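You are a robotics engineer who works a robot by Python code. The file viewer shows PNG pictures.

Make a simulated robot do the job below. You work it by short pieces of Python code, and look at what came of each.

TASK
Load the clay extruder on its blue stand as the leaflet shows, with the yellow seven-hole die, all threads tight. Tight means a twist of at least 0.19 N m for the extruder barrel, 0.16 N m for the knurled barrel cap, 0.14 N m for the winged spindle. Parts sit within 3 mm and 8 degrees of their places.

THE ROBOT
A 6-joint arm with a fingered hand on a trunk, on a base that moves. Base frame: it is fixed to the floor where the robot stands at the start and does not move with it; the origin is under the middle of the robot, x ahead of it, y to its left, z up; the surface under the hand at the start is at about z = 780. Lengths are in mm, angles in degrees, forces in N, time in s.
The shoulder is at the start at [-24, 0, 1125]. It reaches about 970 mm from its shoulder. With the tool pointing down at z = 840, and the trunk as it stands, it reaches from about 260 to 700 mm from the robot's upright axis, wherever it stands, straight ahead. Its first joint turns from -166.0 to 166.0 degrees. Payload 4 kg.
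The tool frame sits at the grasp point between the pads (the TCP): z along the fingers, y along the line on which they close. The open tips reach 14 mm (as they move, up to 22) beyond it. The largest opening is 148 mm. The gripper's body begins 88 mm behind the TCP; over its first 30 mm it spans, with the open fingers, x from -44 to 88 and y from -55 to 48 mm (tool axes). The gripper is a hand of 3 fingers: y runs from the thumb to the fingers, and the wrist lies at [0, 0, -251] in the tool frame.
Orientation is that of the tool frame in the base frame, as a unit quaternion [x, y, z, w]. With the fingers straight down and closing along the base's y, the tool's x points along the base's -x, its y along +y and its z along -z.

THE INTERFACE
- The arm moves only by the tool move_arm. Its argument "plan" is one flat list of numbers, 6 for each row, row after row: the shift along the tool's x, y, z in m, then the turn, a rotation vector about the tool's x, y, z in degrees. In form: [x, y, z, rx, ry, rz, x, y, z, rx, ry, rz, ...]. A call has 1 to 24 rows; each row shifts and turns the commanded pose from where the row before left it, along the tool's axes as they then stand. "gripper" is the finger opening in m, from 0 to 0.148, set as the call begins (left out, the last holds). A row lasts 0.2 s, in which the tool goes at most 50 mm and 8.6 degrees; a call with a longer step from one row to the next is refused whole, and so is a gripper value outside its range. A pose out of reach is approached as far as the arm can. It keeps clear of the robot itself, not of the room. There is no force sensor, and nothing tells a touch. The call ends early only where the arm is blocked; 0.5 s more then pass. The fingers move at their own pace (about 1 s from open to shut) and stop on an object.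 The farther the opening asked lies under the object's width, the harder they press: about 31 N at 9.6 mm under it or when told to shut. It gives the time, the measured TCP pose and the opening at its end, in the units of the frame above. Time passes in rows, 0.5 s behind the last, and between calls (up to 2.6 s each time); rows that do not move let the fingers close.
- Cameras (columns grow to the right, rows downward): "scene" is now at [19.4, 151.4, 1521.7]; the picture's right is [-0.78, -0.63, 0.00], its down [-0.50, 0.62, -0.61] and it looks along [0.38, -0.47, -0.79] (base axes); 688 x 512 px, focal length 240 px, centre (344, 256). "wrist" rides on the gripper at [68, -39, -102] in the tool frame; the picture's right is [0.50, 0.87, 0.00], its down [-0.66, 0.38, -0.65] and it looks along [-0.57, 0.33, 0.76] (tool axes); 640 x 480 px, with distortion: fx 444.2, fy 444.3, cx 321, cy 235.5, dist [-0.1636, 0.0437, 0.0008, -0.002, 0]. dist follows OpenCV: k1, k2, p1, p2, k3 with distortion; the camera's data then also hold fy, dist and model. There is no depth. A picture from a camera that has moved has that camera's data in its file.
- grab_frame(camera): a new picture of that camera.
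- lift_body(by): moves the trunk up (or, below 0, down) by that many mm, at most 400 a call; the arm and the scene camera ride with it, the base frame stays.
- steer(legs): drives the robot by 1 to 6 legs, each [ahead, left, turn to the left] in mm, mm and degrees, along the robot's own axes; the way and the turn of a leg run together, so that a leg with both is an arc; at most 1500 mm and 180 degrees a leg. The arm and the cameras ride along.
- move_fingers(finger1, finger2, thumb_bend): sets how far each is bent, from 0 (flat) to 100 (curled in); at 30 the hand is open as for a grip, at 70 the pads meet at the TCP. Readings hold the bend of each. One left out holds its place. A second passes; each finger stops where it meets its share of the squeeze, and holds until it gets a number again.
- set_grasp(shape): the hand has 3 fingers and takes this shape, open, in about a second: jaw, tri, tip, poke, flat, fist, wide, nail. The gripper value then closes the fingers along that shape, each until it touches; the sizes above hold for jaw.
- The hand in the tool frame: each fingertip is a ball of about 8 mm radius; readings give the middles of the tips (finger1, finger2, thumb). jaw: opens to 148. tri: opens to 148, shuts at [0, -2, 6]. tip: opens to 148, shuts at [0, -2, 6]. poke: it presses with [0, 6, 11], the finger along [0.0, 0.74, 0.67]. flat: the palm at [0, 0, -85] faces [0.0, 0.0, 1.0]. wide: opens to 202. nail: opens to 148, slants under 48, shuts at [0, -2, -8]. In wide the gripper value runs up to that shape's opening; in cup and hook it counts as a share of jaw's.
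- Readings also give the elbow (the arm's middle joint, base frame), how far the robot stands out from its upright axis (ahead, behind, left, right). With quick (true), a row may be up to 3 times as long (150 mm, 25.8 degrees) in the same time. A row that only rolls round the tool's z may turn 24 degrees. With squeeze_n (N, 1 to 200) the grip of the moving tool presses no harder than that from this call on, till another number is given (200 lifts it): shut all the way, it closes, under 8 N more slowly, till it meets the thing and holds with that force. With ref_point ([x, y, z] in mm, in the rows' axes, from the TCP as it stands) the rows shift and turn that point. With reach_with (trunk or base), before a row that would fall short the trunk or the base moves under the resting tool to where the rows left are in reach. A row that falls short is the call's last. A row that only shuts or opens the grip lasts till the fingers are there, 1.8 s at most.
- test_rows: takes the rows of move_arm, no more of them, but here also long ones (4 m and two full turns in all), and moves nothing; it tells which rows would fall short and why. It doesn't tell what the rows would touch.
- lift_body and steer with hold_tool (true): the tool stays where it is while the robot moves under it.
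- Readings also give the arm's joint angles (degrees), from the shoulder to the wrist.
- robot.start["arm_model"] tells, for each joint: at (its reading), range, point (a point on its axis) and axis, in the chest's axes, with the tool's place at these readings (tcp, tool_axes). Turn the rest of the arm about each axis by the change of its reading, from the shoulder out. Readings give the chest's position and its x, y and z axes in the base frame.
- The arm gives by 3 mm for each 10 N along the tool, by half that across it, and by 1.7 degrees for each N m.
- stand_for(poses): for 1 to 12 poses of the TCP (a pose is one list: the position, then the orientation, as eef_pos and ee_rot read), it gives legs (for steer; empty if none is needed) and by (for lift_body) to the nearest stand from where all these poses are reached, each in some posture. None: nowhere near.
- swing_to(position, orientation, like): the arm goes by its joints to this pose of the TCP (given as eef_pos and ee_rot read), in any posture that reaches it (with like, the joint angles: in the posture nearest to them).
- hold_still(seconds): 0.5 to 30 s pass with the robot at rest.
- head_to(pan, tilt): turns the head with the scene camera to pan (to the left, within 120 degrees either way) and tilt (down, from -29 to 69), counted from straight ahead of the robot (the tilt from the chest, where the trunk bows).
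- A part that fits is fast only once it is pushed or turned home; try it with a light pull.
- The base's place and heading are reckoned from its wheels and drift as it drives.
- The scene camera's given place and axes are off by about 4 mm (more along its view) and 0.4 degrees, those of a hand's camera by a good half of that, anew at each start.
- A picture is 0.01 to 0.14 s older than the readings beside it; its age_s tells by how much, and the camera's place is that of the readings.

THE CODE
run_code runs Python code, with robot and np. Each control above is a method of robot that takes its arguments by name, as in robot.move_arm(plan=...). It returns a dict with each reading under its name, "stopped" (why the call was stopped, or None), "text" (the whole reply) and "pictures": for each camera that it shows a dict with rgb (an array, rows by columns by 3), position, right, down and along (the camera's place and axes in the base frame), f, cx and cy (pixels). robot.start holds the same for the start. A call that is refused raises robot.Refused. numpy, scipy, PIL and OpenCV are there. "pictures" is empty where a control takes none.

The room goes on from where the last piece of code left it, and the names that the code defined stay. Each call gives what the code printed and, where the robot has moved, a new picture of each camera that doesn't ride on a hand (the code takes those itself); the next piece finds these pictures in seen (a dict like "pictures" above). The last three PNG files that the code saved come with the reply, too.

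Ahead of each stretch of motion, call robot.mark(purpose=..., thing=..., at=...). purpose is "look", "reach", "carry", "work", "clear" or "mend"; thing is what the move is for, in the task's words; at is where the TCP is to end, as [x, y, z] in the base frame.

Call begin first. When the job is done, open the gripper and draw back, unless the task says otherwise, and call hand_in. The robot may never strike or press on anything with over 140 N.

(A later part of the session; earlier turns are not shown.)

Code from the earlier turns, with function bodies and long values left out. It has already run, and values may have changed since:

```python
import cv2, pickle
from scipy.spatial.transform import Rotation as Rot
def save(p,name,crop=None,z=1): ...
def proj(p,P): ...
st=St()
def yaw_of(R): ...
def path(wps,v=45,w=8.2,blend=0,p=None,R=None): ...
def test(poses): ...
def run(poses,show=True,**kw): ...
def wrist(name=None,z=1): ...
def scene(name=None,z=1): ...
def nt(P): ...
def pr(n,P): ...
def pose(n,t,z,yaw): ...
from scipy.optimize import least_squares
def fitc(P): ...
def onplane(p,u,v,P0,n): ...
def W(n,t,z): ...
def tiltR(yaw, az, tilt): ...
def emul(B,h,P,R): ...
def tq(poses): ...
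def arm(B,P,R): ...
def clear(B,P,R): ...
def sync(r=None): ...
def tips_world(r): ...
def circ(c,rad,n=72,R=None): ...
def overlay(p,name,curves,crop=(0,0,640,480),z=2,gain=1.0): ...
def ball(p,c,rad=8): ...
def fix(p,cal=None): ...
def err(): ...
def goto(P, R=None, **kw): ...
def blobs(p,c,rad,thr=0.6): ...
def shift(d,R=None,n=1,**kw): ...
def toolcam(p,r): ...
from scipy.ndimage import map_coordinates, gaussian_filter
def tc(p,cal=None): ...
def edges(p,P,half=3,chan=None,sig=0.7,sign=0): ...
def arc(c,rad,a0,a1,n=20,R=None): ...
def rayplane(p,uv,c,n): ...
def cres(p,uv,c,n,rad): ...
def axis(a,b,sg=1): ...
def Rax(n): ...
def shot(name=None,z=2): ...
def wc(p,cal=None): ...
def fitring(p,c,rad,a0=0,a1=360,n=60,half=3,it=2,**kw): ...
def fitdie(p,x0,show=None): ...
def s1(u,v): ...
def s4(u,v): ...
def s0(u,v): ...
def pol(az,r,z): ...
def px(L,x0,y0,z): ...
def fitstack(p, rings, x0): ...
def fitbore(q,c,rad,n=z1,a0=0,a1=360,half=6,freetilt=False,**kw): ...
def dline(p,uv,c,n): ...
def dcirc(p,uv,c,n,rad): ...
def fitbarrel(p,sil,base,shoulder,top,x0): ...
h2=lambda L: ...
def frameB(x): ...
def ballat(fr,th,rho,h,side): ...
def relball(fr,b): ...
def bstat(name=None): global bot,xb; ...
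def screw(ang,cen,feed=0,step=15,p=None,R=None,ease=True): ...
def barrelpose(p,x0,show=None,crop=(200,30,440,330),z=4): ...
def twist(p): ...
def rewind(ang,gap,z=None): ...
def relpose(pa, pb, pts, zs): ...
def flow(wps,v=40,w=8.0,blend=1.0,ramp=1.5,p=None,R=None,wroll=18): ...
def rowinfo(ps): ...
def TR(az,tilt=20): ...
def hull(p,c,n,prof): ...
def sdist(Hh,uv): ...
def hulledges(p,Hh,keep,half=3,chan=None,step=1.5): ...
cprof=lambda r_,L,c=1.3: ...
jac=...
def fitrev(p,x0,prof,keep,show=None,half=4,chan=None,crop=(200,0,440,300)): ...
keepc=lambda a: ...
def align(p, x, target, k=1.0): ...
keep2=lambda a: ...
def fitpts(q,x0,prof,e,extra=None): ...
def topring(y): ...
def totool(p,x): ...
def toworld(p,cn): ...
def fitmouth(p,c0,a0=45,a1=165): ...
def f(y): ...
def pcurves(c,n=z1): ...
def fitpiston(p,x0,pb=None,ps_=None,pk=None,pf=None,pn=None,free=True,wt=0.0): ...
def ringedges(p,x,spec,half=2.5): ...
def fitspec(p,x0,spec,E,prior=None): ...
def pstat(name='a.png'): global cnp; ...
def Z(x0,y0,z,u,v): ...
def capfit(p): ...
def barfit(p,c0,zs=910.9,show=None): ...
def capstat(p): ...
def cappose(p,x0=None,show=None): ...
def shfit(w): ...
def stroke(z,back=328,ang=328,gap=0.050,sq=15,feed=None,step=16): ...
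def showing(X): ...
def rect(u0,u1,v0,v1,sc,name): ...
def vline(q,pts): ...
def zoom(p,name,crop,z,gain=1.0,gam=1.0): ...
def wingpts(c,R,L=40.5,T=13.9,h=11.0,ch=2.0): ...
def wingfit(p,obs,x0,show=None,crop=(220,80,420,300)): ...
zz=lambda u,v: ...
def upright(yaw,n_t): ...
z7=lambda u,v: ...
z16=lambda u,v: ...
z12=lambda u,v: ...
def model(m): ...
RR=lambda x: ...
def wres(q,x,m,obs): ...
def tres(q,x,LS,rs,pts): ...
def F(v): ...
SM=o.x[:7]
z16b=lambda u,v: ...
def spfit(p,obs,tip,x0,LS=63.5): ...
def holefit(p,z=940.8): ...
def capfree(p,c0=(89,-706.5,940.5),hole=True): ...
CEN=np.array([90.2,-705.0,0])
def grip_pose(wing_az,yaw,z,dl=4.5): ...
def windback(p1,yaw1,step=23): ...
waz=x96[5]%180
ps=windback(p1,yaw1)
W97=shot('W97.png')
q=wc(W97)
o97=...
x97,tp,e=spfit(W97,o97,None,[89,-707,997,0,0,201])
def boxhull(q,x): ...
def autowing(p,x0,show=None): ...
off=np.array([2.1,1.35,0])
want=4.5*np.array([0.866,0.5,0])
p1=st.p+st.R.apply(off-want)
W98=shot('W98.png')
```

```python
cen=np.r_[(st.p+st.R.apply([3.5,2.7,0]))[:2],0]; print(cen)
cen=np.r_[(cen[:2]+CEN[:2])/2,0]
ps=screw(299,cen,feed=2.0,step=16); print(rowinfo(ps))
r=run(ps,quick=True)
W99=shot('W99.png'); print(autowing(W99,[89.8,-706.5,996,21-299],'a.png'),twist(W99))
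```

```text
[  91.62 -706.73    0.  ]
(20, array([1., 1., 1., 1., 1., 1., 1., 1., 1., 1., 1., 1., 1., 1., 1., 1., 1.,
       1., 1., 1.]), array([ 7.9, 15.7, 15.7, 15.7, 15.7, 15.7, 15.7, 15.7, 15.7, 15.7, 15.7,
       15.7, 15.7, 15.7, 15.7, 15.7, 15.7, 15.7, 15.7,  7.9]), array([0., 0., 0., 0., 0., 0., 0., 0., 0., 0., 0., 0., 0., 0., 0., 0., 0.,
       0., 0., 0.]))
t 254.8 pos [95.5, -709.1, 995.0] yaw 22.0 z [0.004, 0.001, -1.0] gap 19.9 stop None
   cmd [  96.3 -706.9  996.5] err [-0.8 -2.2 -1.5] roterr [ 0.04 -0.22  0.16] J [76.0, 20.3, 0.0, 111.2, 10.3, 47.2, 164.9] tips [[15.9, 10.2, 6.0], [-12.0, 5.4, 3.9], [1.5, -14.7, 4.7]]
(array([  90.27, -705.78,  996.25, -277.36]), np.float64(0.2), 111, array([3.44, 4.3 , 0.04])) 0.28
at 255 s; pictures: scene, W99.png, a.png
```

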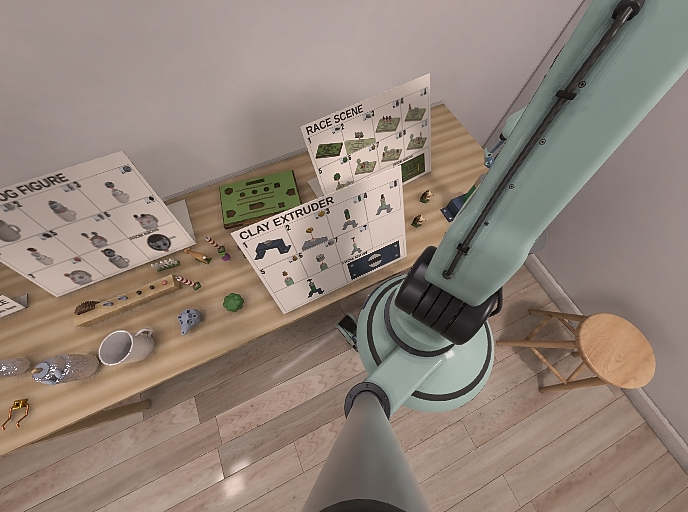

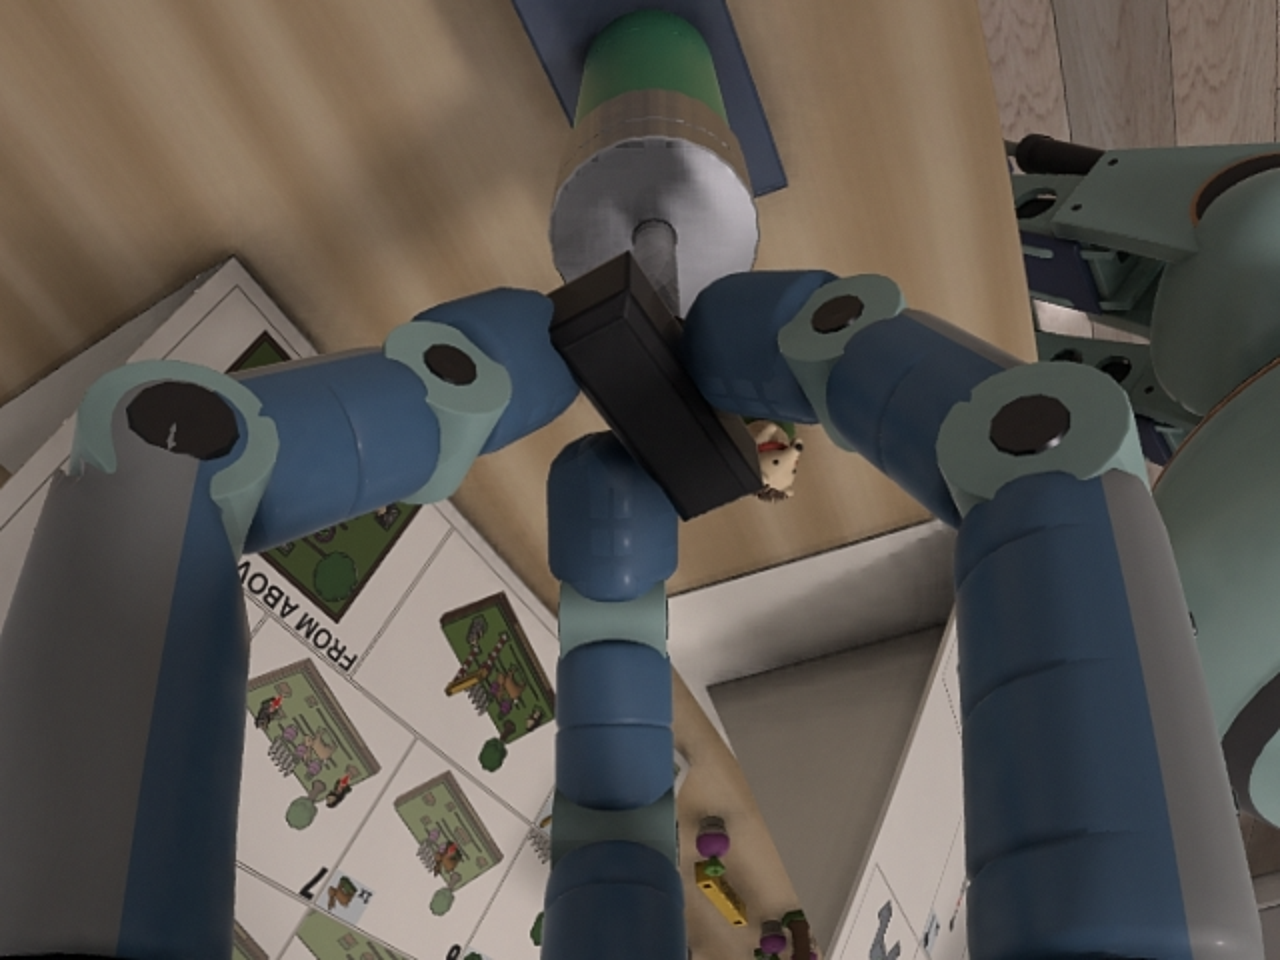

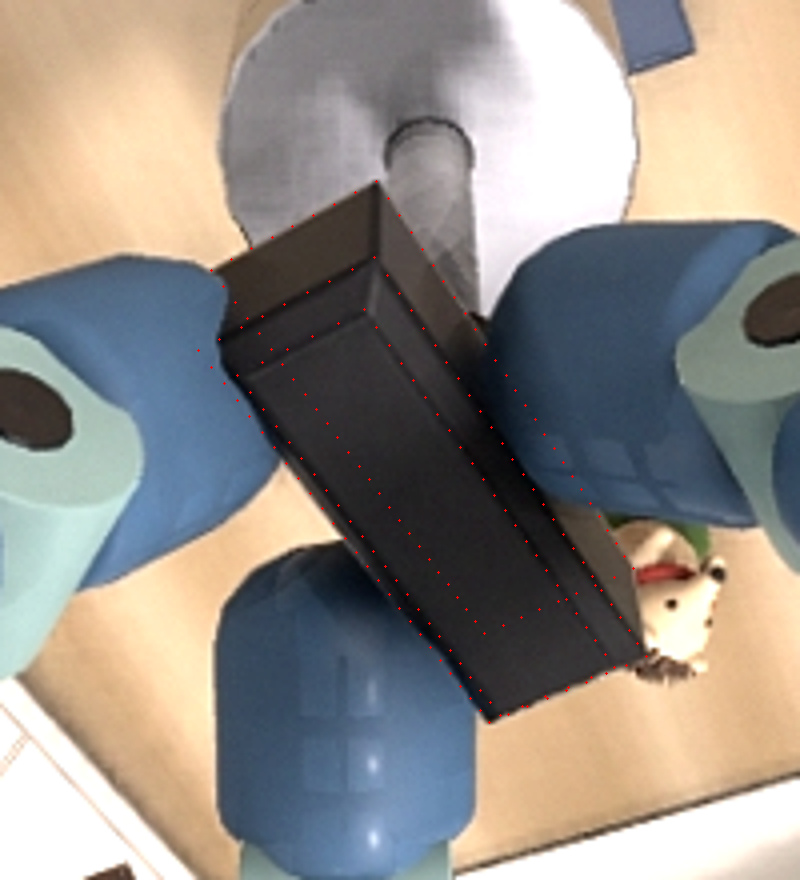

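```python
CEN=np.array([91.0,-705.9,0])
def regrip(waz,wz,yaw1,gap=0.018,sq=8):
    p1,R1=grip_pose(waz,yaw1,wz+0.7)
    run([(st.p,st.R)]+windback(p1,yaw1),gripper=0.060,quick=True)
    w=shot(); x,e,n,off=autowing(w,[89.8,-706.4,wz,waz],'b.png'); print('open:',x,e,n,off)
    want=(R1.inv().apply(np.r_[CEN[:2],p1[2]]-p1)); d=off-want; d[2]=0; print('want',want,'miss',d)
    assert abs((x[3]-waz+90)%180-90)<8 and np.linalg.norm(d)<3.5
    if np.linalg.norm(d)>1.5: run([(st.p+st.R.apply(d),st.R)]*4,gripper=gap,squeeze_n=sq)
    else: run([(st.p,st.R)],gripper=gap,squeeze_n=sq)
    return x
x=regrip(82.6,996.2,-37.4)
ps=screw(300,CEN,feed=1.8,step=16)
r=run(ps,quick=True)
W100=shot('W100.png'); print(autowing(W100,[89.8,-706.5,994.4,x[3]-300],'a.png'),twist(W100))
```

```text
single finger finger2 off by 0.0
t 259.0 pos [85.5, -707.7, 997.4] yaw -37.1 z [0.001, 0.004, -1.0] gap 59.6 stop None
   cmd [  86.5 -705.3  996.9] err [-1.  -2.4  0.5] roterr [ 0.22 -0.07  0.31] J [77.1, 19.9, 0.0, 112.0, 10.4, 47.0, -137.2] tips [[33.2, 18.8, 6.2], [-33.0, 18.4, 6.2], [0.9, -37.6, 6.3]]
open: [  89.31 -706.69  996.36   83.01] 0.39 160 [-3.05  2.37  0.16]
want [-3.9   2.25  0.  ] miss [0.85 0.12 0.  ]
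t 260.3 pos [85.6, -706.9, 997.1] yaw -37.4 z [0.003, 0.003, -1.0] gap 22.7 stop None
   cmd [  86.5 -705.3  996.9] err [-0.9 -1.6  0.2] roterr [ 0.18 -0.18 -0.05] J [77.2, 19.9, 0.0, 112.0, 10.3, 47.0, -136.9] tips [[14.1, 7.6, 5.1], [-15.3, 9.2, 4.6], [0.0, -17.1, 4.9]]
t 264.8 pos [86.6, -711.6, 995.0] yaw 22.8 z [0.004, 0.001, -1.0] gap 19.2 stop None
   cmd [  88.3 -709.5  995.1] err [-1.7 -2.1 -0.1] roterr [ 0.04 -0.22  0.24] J [77.1, 20.5, 0.0, 111.4, 10.5, 46.9, 162.8] tips [[13.7, 6.7, 5.2], [-15.3, 9.2, 4.6], [-1.0, -14.8, 4.3]]
(array([  89.82, -705.96,  994.57, -212.41]), np.float64(0.22), 87, array([-4.98,  3.27,  0.25])) 0.35
at 265 s; pictures: scene, b.png, W100.png, a.png
```

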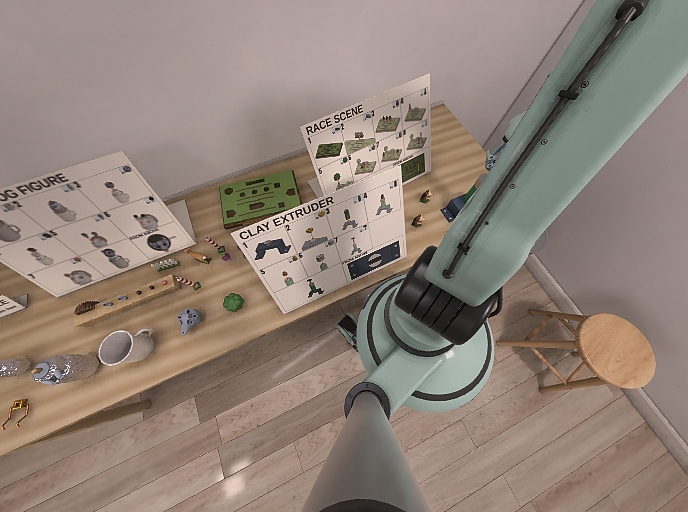

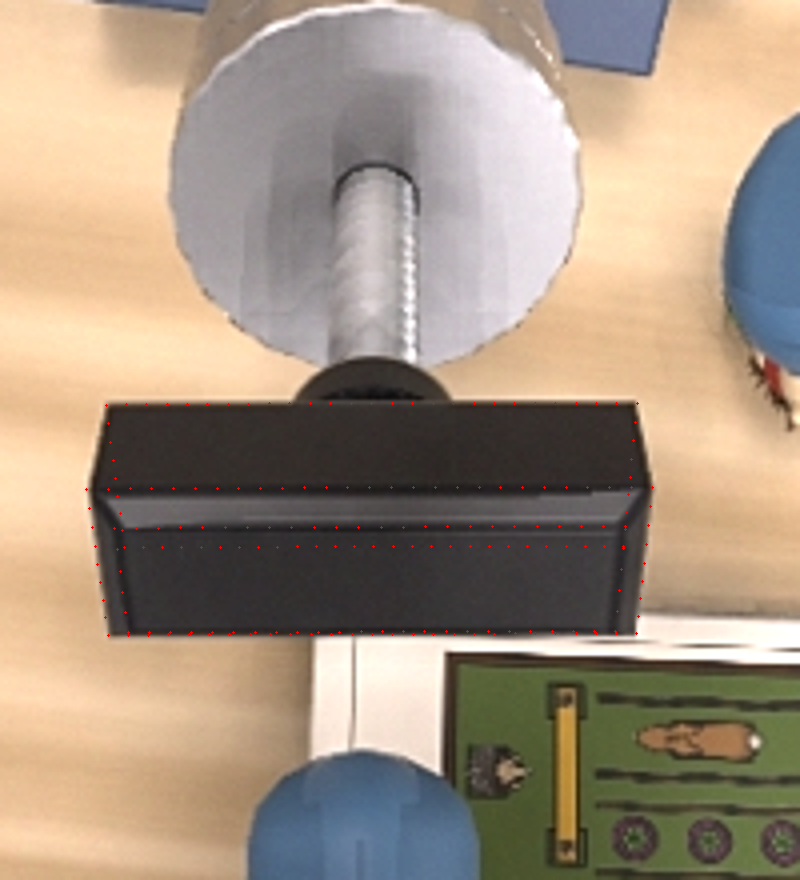

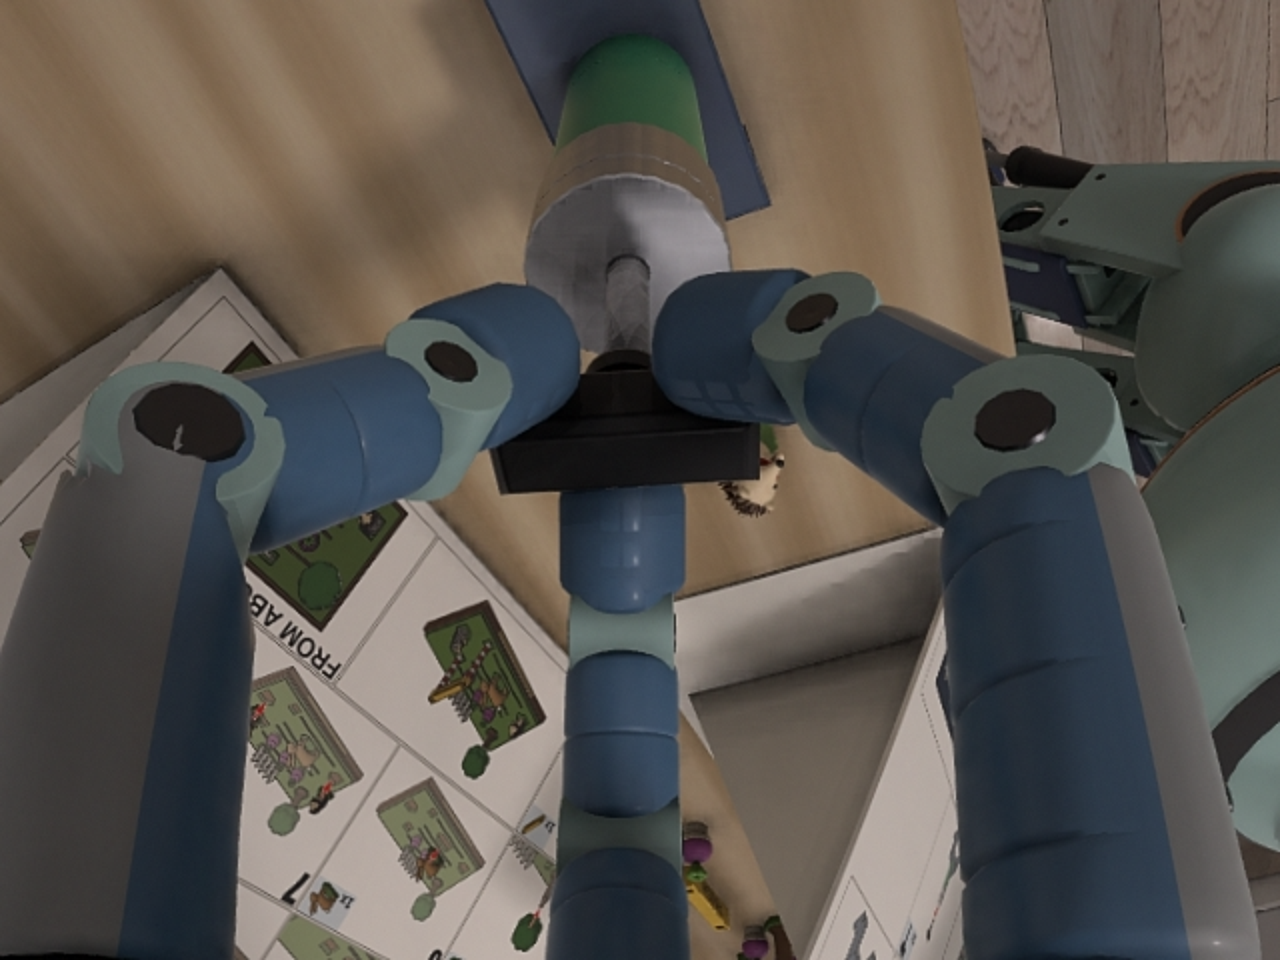

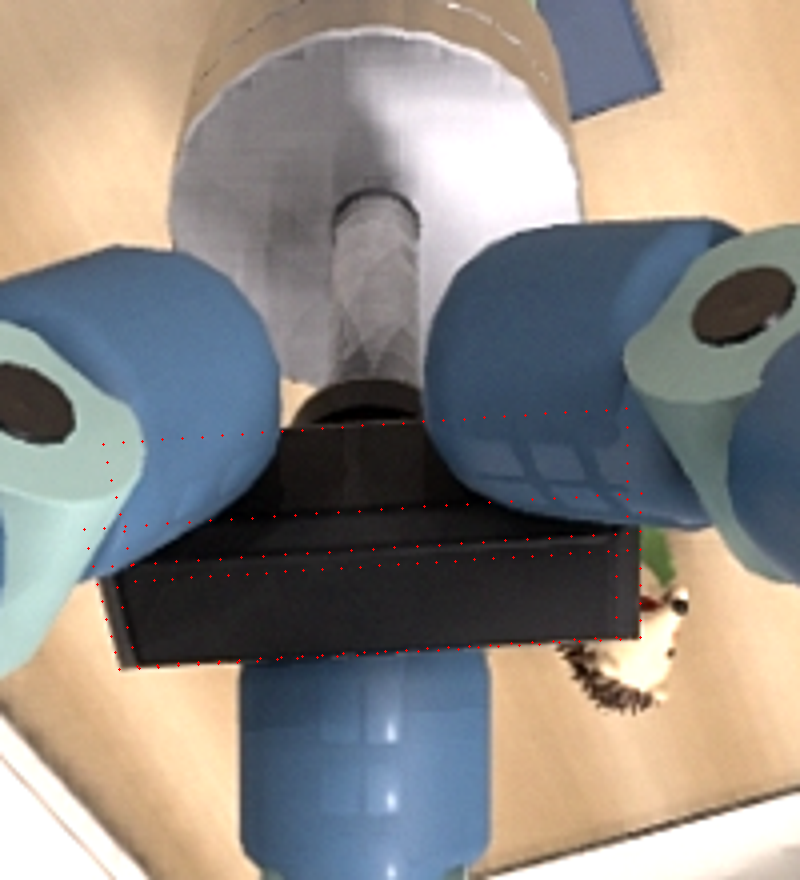

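```python
x=regrip(147.6,994.5,-32.4)
wz=x[2]; lag=0
for i in range(4):
    r=run(screw(76,CEN,feed=0.45,step=16),quick=True)
    w=shot(); a0=yaw_of(st.R)+180
    xx,e,n,off=autowing(w,[89.8,-706.4,wz-0.45*(i+1),a0+lag],'a.png'); lag=xx[3]-a0
    print(i,xx,e,n,off,'lag',round(lag,1),'twist',twist(w))
    if lag>9 or twist(w)>0.6 or e>0.6: break
W101=w; save(w,'W101.png',z=2)
```

```text
single finger thumb off by 0.0
t 269.3 pos [91.4, -702.9, 995.9] yaw -32.2 z [0.004, 0.001, -1.0] gap 60.5 stop None
   cmd [  93.4 -702.1  995.2] err [-2.  -0.8  0.7] roterr [ 0.05 -0.25  0.24] J [76.2, 19.6, 0.0, 112.7, 10.4, 46.3, -141.2] tips [[33.4, 18.9, 6.1], [-32.5, 18.6, 6.2], [0.2, -38.4, 5.9]]
open: [  89.31 -707.31  994.88  147.07] 0.2 156 [-0.65 -4.94  0.2 ]
want [ 0.  -4.5  0. ] miss [-0.65 -0.44  0.  ]
t 271.0 pos [91.6, -703.1, 995.4] yaw -32.4 z [0.002, -0.001, -1.0] gap 22.7 stop None
   cmd [  93.4 -702.1  995.2] err [-1.8 -1.   0.2] roterr [-0.03 -0.11 -0.01] J [76.1, 19.6, 0.0, 112.7, 10.4, 46.3, -141.0] tips [[11.1, 8.2, 3.2], [-10.4, 8.6, 2.6], [-0.1, -17.1, 5.0]]
t 272.7 pos [93.8, -709.2, 995.5] yaw -108.3 z [0.0, 0.003, -1.0] gap 22.0 stop None
   cmd [  95.3 -707.3  994.8] err [-1.5 -1.9  0.8] roterr [ 0.16 -0.03  0.1 ] J [76.1, 20.5, 0.0, 111.5, 10.4, 46.7, -65.1] tips [[11.0, 7.9, 4.6], [-10.4, 8.6, 2.6], [-0.3, -18.2, 4.6]]
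0 [  87.76 -707.25  994.57   73.17] 0.2 119 [-0.86 -5.53  0.5 ] lag 1.6 twist 0.3
t 274.3 pos [88.7, -712.3, 993.2] yaw 175.5 z [-0.002, 0.002, -1.0] gap 21.8 stop None
   cmd [  90.7 -710.4  994.3] err [-2.  -1.9 -1.1] roterr [ 0.12  0.11 -0.07] J [76.7, 20.8, 0.0, 111.0, 10.0, 47.0, 10.9] tips [[11.0, 7.9, 4.6], [-12.0, 6.8, 3.0], [-0.3, -18.2, 4.6]]
1 [  88.64 -705.32  993.68  357.14] 0.32 112 [-0.88 -5.82 -0.01] lag 1.5 twist 0.06
t 275.9 pos [83.7, -707.7, 993.3] yaw 99.8 z [0.001, 0.002, -1.0] gap 21.5 stop None
   cmd [  86.6 -706.7  993.8] err [-2.9 -1.  -0.5] roterr [ 0.09 -0.07  0.22] J [77.1, 20.3, 0.0, 112.2, 10.4, 46.4, 86.0] tips [[10.9, 8.3, 3.8], [-12.1, 7.5, 4.1], [-0.9, -17.5, 4.8]]
2 [  88.76 -705.16  992.54  279.97] 0.41 102 [-1.29 -5.27  0.47] lag 0.4 twist 0.16
t 277.4 pos [87.9, -702.0, 993.0] yaw 23.5 z [-0.001, 0.004, -1.0] gap 21.7 stop None
   cmd [  89.2 -701.8  993.4] err [-1.3 -0.2 -0.4] roterr [ 0.22  0.05 -0.06] J [76.6, 19.9, 0.0, 112.7, 10.3, 46.3, 162.8] tips [[10.9, 8.3, 3.8], [-12.0, 9.7, 3.7], [-0.9, -17.5, 4.8]]
3 [  89.99 -705.85  992.41  205.02] 0.22 102 [-0.57 -4.52  0.19] lag 1.4 twist -0.07
at 277 s; pictures: scene, b.png, a.png, W101.png
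```

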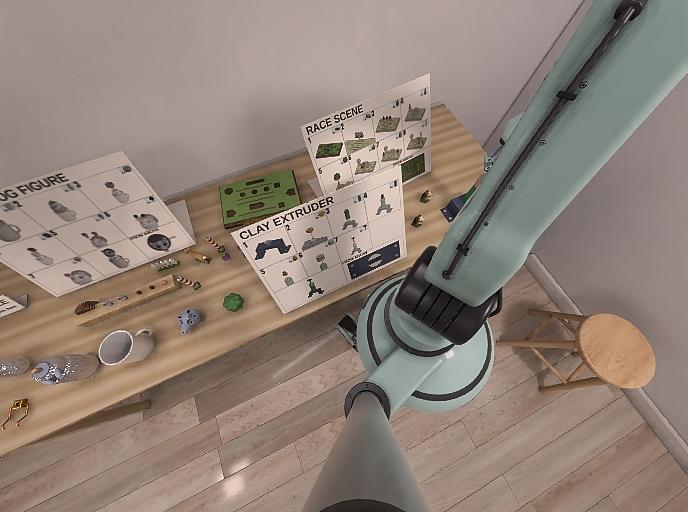

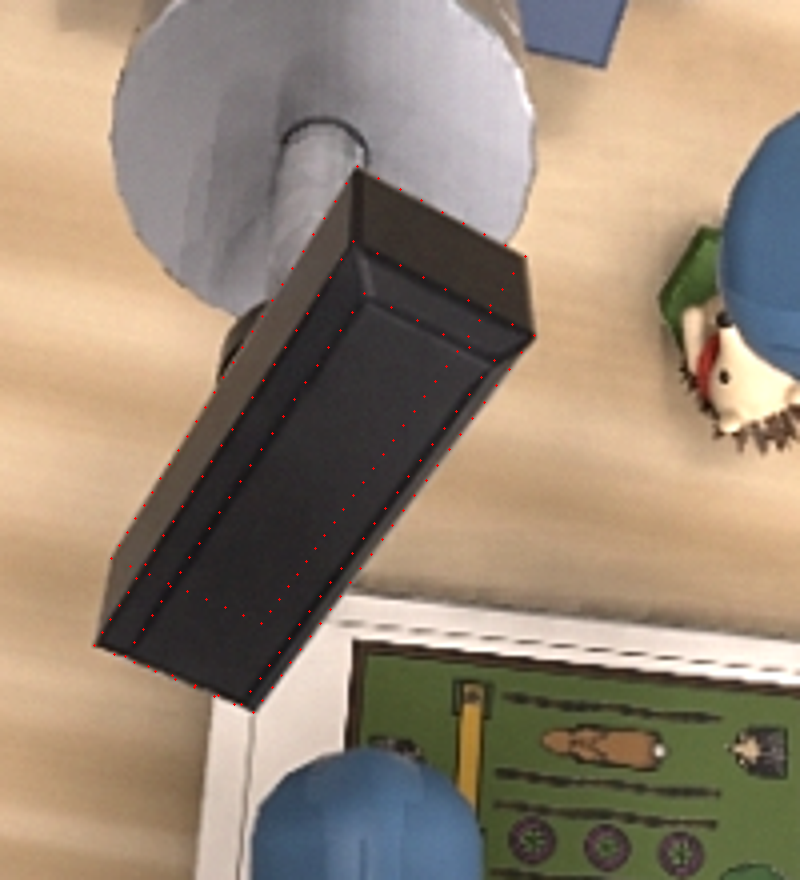

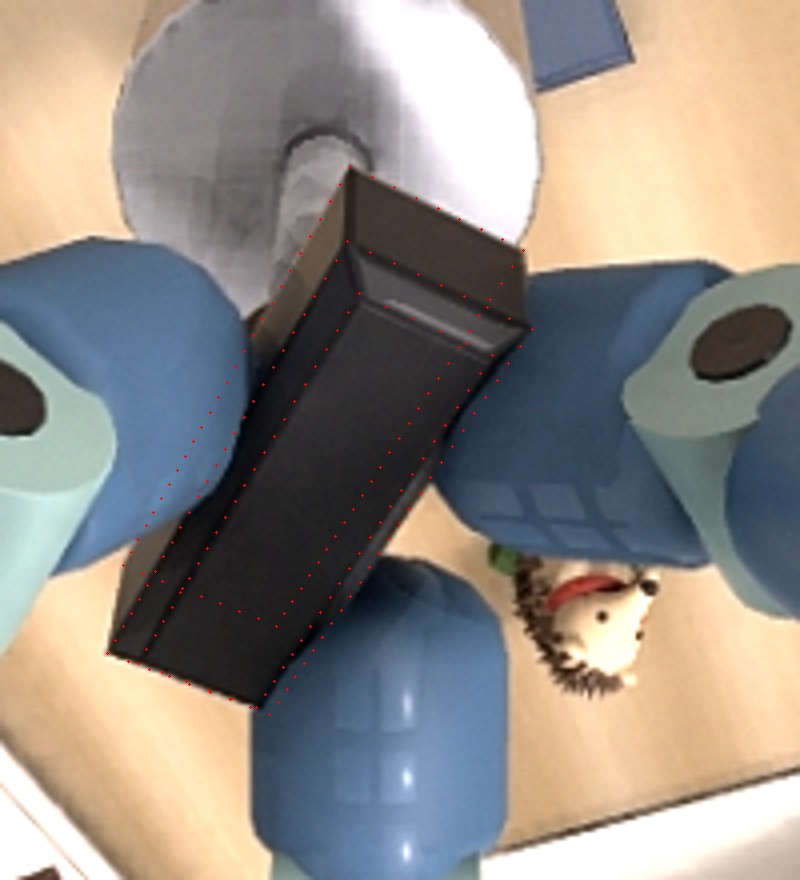

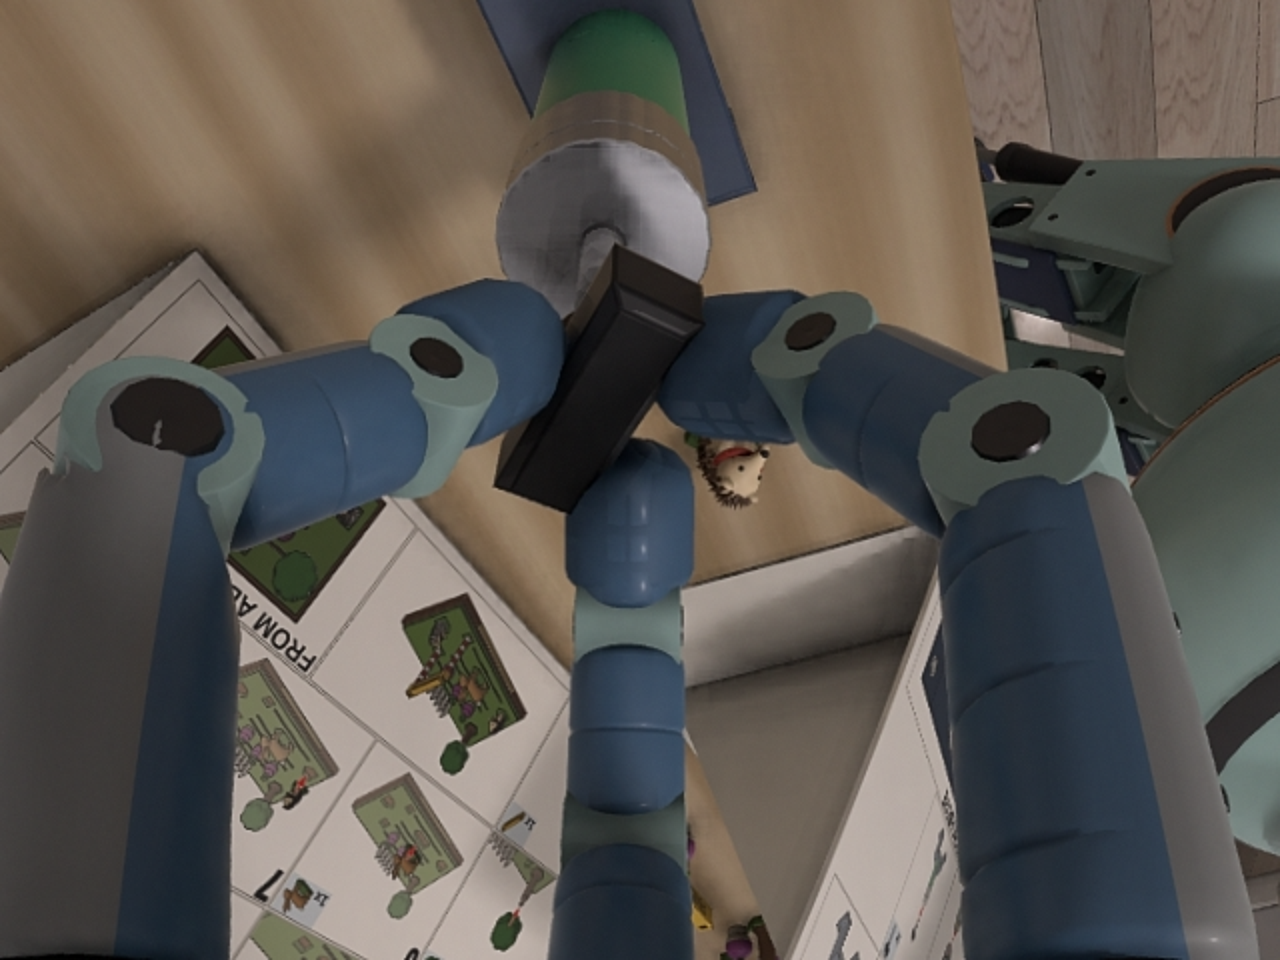

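```python
def chunks(x,n=3,ang=100):
    wz=x[2]; y0=yaw_of(st.R); rel=x[3]-y0; lag=0
    for i in range(n):
        r=run(screw(ang,CEN,feed=ang/360*2.15,step=16),quick=True)
        w=shot(); a0=y0-ang*(i+1)+rel
        xx,e,k,off=autowing(w,[89.3,-706.2,wz-ang/360*2.15*(i+1),a0+lag],'a.png'); lag=xx[3]-a0
        print(i,xx,e,k,off,'lag',round(lag,1),'twist',twist(w))
        if lag>9 or twist(w)>0.6 or e>0.6: break
    return w,xx
x=regrip(25.0,992.5,-35.0)
W102,xx=chunks(x); save(W102,'W102.png',z=2)
```

```text
single finger finger1 off by 0.0
t 281.8 pos [92.1, -711.0, 993.4] yaw -34.6 z [0.004, 0.001, -1.0] gap 59.8 stop None
   cmd [  92.9 -710.   993.2] err [-0.8 -1.   0.2] roterr [ 0.04 -0.25  0.45] J [76.5, 20.8, 0.0, 111.2, 10.6, 46.7, -139.2] tips [[33.4, 18.5, 6.1], [-33.2, 19.1, 6.2], [-0.4, -38.3, 6.1]]
open: [  89.84 -707.01  992.86   25.16] 0.22 153 [3.93 2.08 0.63]
want [3.9  2.25 0.  ] miss [ 0.04 -0.17  0.  ]
t 283.3 pos [92.0, -711.0, 993.2] yaw -35.0 z [0.005, 0.003, -1.0] gap 20.4 stop None
   cmd [  92.9 -710.   993.2] err [-0.9 -1.   0. ] roterr [ 0.15 -0.29 -0.02] J [76.5, 20.8, 0.0, 111.3, 10.7, 46.6, -139.0] tips [[16.0, 8.9, 5.2], [-13.6, 6.2, 5.1], [0.4, -14.9, 5.0]]
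t 285.4 pos [84.0, -708.0, 994.0] yaw -135.1 z [0.002, 0.001, -1.0] gap 19.8 stop None
   cmd [  86.7 -707.1  992.6] err [-2.7 -0.9  1.4] roterr [ 0.04 -0.11 -0.08] J [77.1, 20.4, 0.0, 112.1, 10.2, 46.3, -39.2] tips [[15.6, 8.3, 6.3], [-12.1, 5.2, 3.8], [0.4, -14.9, 5.0]]
0 [  89.26 -706.99  992.22  -76.02] 0.32 103 [4.21 2.26 1.27] lag -1.2 twist 0.08
t 287.5 pos [87.6, -701.4, 991.8] yaw 124.8 z [-0.001, 0.007, -1.0] gap 19.3 stop None
   cmd [  90.6 -701.4  992. ] err [-3.   0.  -0.2] roterr [ 0.41  0.04 -0.18] J [76.5, 19.8, 0.0, 113.1, 10.5, 46.1, 61.2] tips [[15.6, 8.3, 6.3], [-12.9, 5.6, 4.3], [0.4, -14.9, 5.0]]
1 [  87.38 -705.55  991.31 -173.21] 0.2 102 [4.14 2.69 0.71] lag 1.6 twist 0.07
t 289.8 pos [109.2, -696.2, 989.6] yaw 26.7 z [0.001, 0.006, -1.0] gap 16.2 stop None
   cmd [  95.5 -706.3  991.4] err [13.7 10.1 -1.8] roterr [ 0.36 -0.04  1.71] J [74.6, 20.3, 0.0, 112.5, 10.9, 46.2, 161.1] tips [[36.0, -3.3, 6.4], [-11.8, 6.9, 4.6], [0.0, -5.3, 1.6]]
2 [  87.16 -710.42  996.9  -277.3 ] 0.65 41 [26.39 -2.89 -7.76] lag -2.5 twist 1.72
at 290 s; pictures: scene, b.png, a.png, W102.png
```

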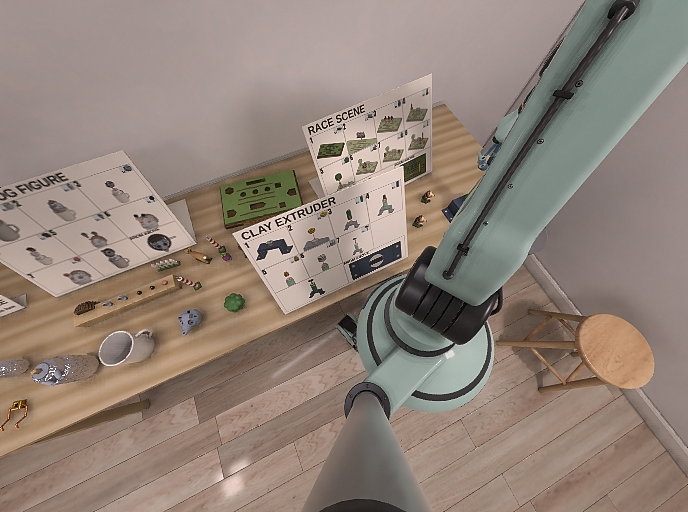

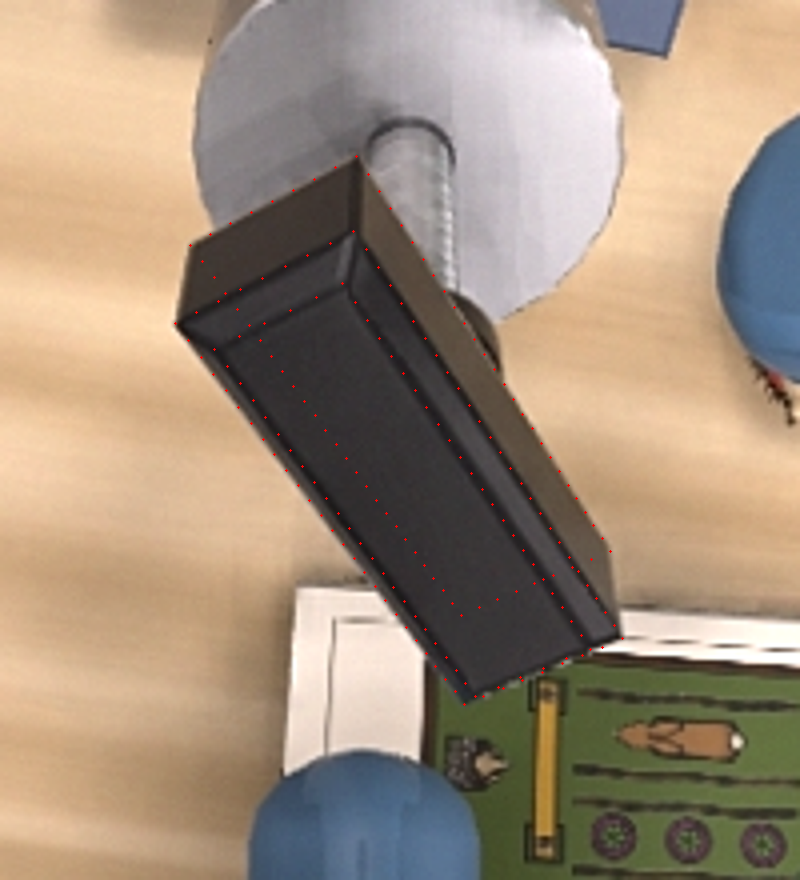

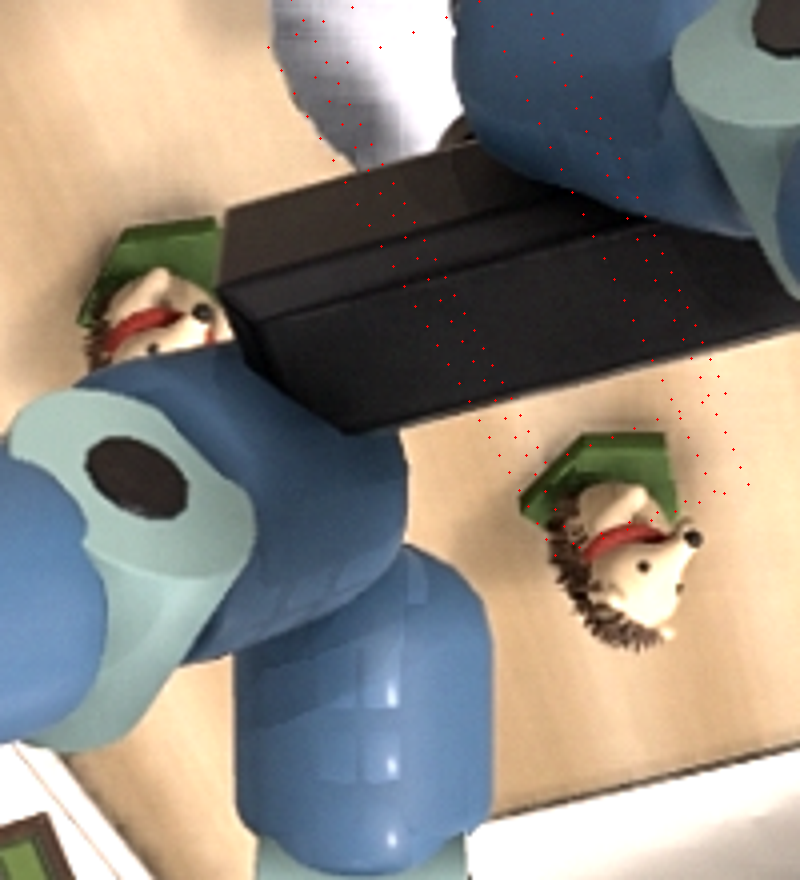

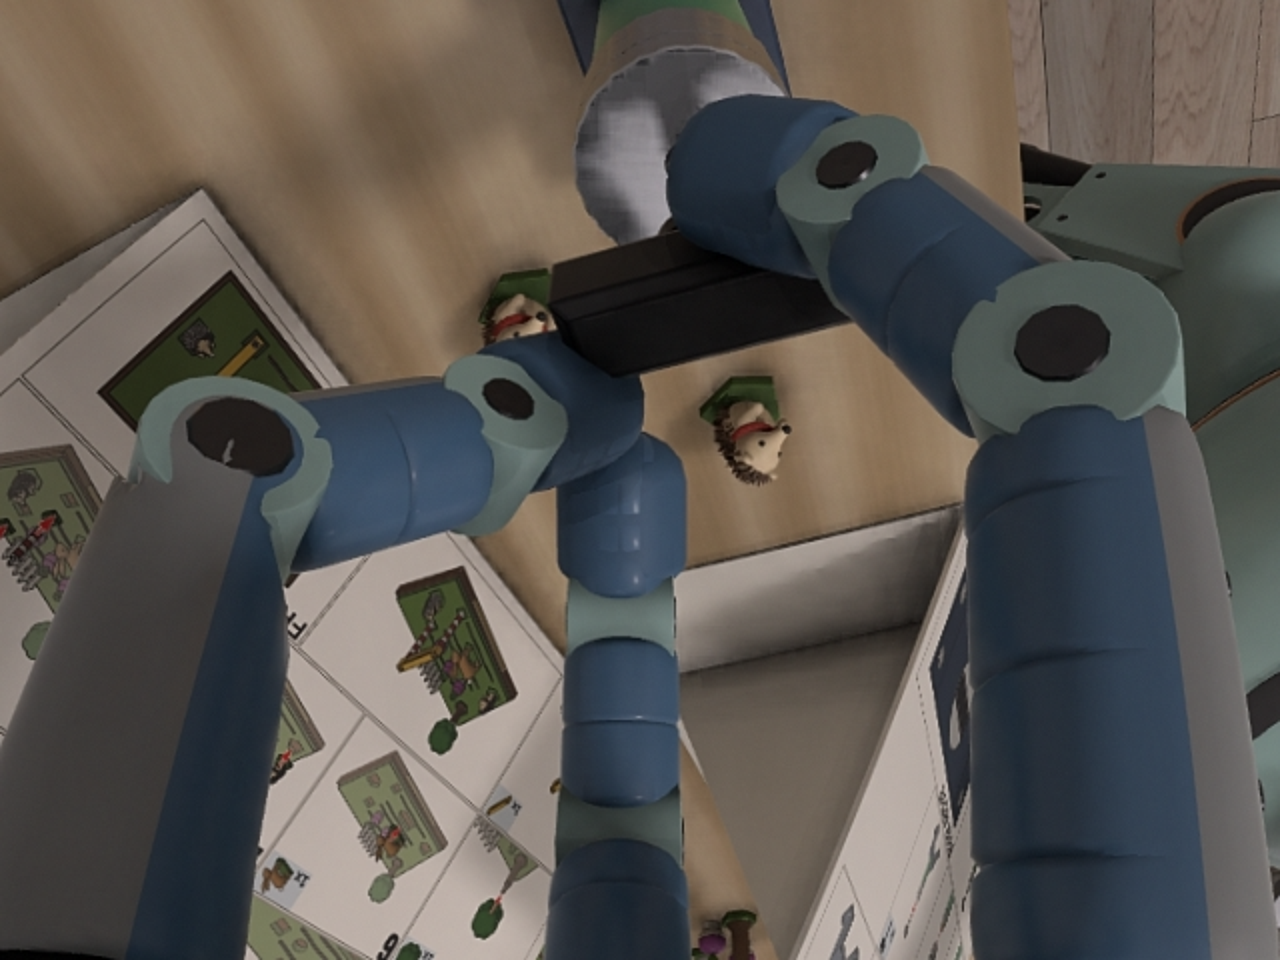

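```python
print(st.last['text'])
w=W102
o102={'B':(552/2-.5,302/2-.5),"B'":(553/2-.5,264/2-.5)}
for a in (160,165,170,175):
    print(a,autowing(w,[89.3,-706.2,991.0,a])[:3])
print(autowing(w,[88.5,-706.8,991.0,167],'a.png'))
print(holefit(w),w['tcp'])
```

```text
time: 289.8
eef_pos: [109.2, -696.2, 989.6]
ee_rot: [-0.231, 0.973, 0.003, 0.001]
finger_gap: 16.2
shape: jaw
bend: [58.0, 68.0, 68.0]
fingertips: [[36.0, -3.3, 6.4], [-11.8, 6.9, 4.6], [0.0, -5.3, 1.6]]
joint angles: [74.6, 20.3, 0.0, 112.5, 10.9, 46.2, 161.1]
elbow: [56.8, -431.1, 1453.0]
joints allow a turn about the tool's z of: [10.0, -330.0]
trunk travel left (down, up): [-275.0, 42.0]
robot x, y, heading: [-6.6, -271.7, 0.0]
stands out: [260.0, 275.0, 345.0, 518.0]
chest position: [-54.8, -269.2, 1129.0]
chest axes: [[0.9906, -0.0025, -0.1367], [0.0022, 1.0, -0.0027], [0.1367, 0.0024, 0.9906]]
head pan, tilt: [-40.0, 68.8]
160 (array([  88.3 , -705.86,  991.27,  163.18]), np.float64(0.21), 115)
165 (array([  88.3 , -705.87,  991.3 ,  163.19]), np.float64(0.2), 115)
170 (array([  88.29, -705.88,  991.31,  163.19]), np.float64(0.21), 114)
175 (array([  88.31, -705.86,  991.27,  163.18]), np.float64(0.22), 114)
(array([  88.3 , -705.86,  991.27,  163.18]), np.float64(0.21), 115, array([23.35,  0.63, -2.1 ]))
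(array([  89.04, -705.99,  940.8 ]), np.float64(19.919466445909393), np.float64(0.13333618099183653)) [ 109.45 -695.91  989.29]
at 290 s; pictures: a.png
```

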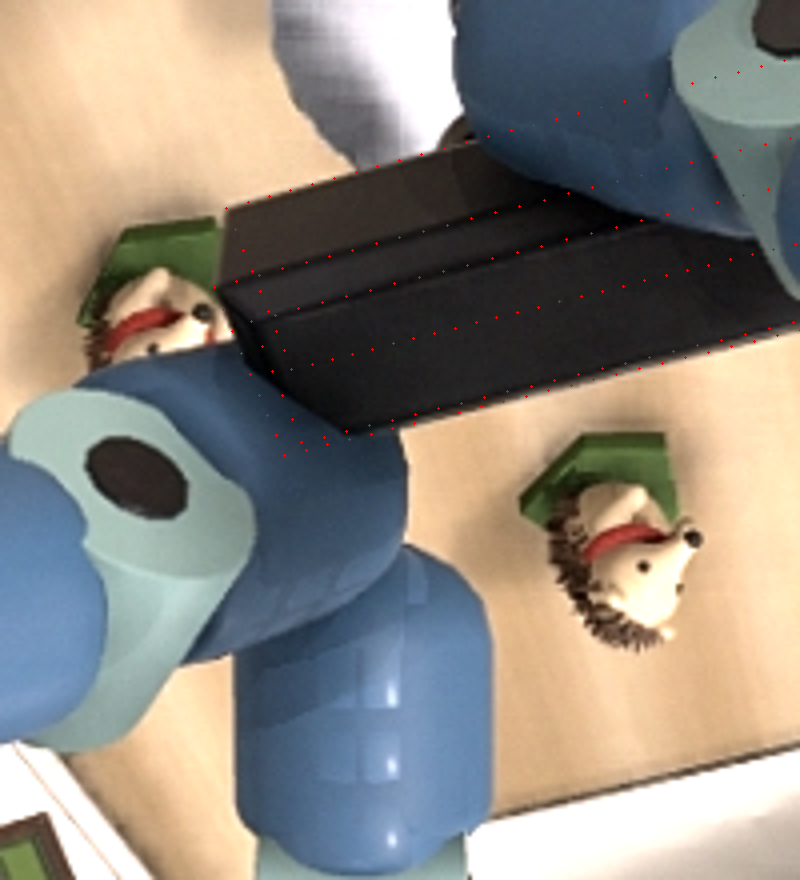

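```python
robot.mark(purpose='mend',thing='winged spindle',at=[93,-702,991])
r=run(screw(-62,CEN,feed=-0.3,step=12),quick=True)
W103=shot('W103.png'); print(autowing(W103,[88.5,-706.2,991.2,163],'a.png'),twist(W103))
print(r['text'])
```

```text
t 291.5 pos [92.7, -700.7, 992.7] yaw 87.1 z [0.002, 0.01, -1.0] gap 17.1 stop None
   cmd [  93.5 -702.1  991.7] err [-0.8  1.4  1. ] roterr [ 0.56 -0.1   0.08] J [76.0, 19.9, 0.0, 112.9, 10.4, 46.4, 99.6] tips [[20.2, 8.3, 6.8], [-12.8, 6.5, 4.8], [-0.8, -14.9, 4.6]]
(array([  89.24, -705.91,  991.46,  162.82]), np.float64(0.29), 124, array([6.6 , 3.3 , 1.51])) 0.2
time: 291.5
eef_pos: [92.7, -700.7, 992.7]
ee_rot: [-0.689, 0.725, 0.003, 0.004]
finger_gap: 17.1
shape: jaw
bend: [62.0, 67.0, 66.0]
fingertips: [[20.2, 8.3, 6.8], [-12.8, 6.5, 4.8], [-0.8, -14.9, 4.6]]
joint angles: [76.0, 19.9, 0.0, 112.9, 10.4, 46.4, 99.6]
elbow: [53.6, -431.0, 1456.8]
joints allow a turn about the tool's z of: [70.0, -270.0]
trunk travel left (down, up): [-275.0, 42.0]
robot x, y, heading: [-6.9, -271.8, -0.1]
stands out: [260.0, 278.0, 342.0, 523.0]
chest position: [-59.2, -272.3, 1129.1]
chest axes: [[0.9912, -0.0031, -0.1324], [0.003, 1.0, -0.0011], [0.1324, 0.0007, 0.9912]]
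head pan, tilt: [-40.0, 68.8]
at 292 s; pictures: scene, W103.png, a.png
```

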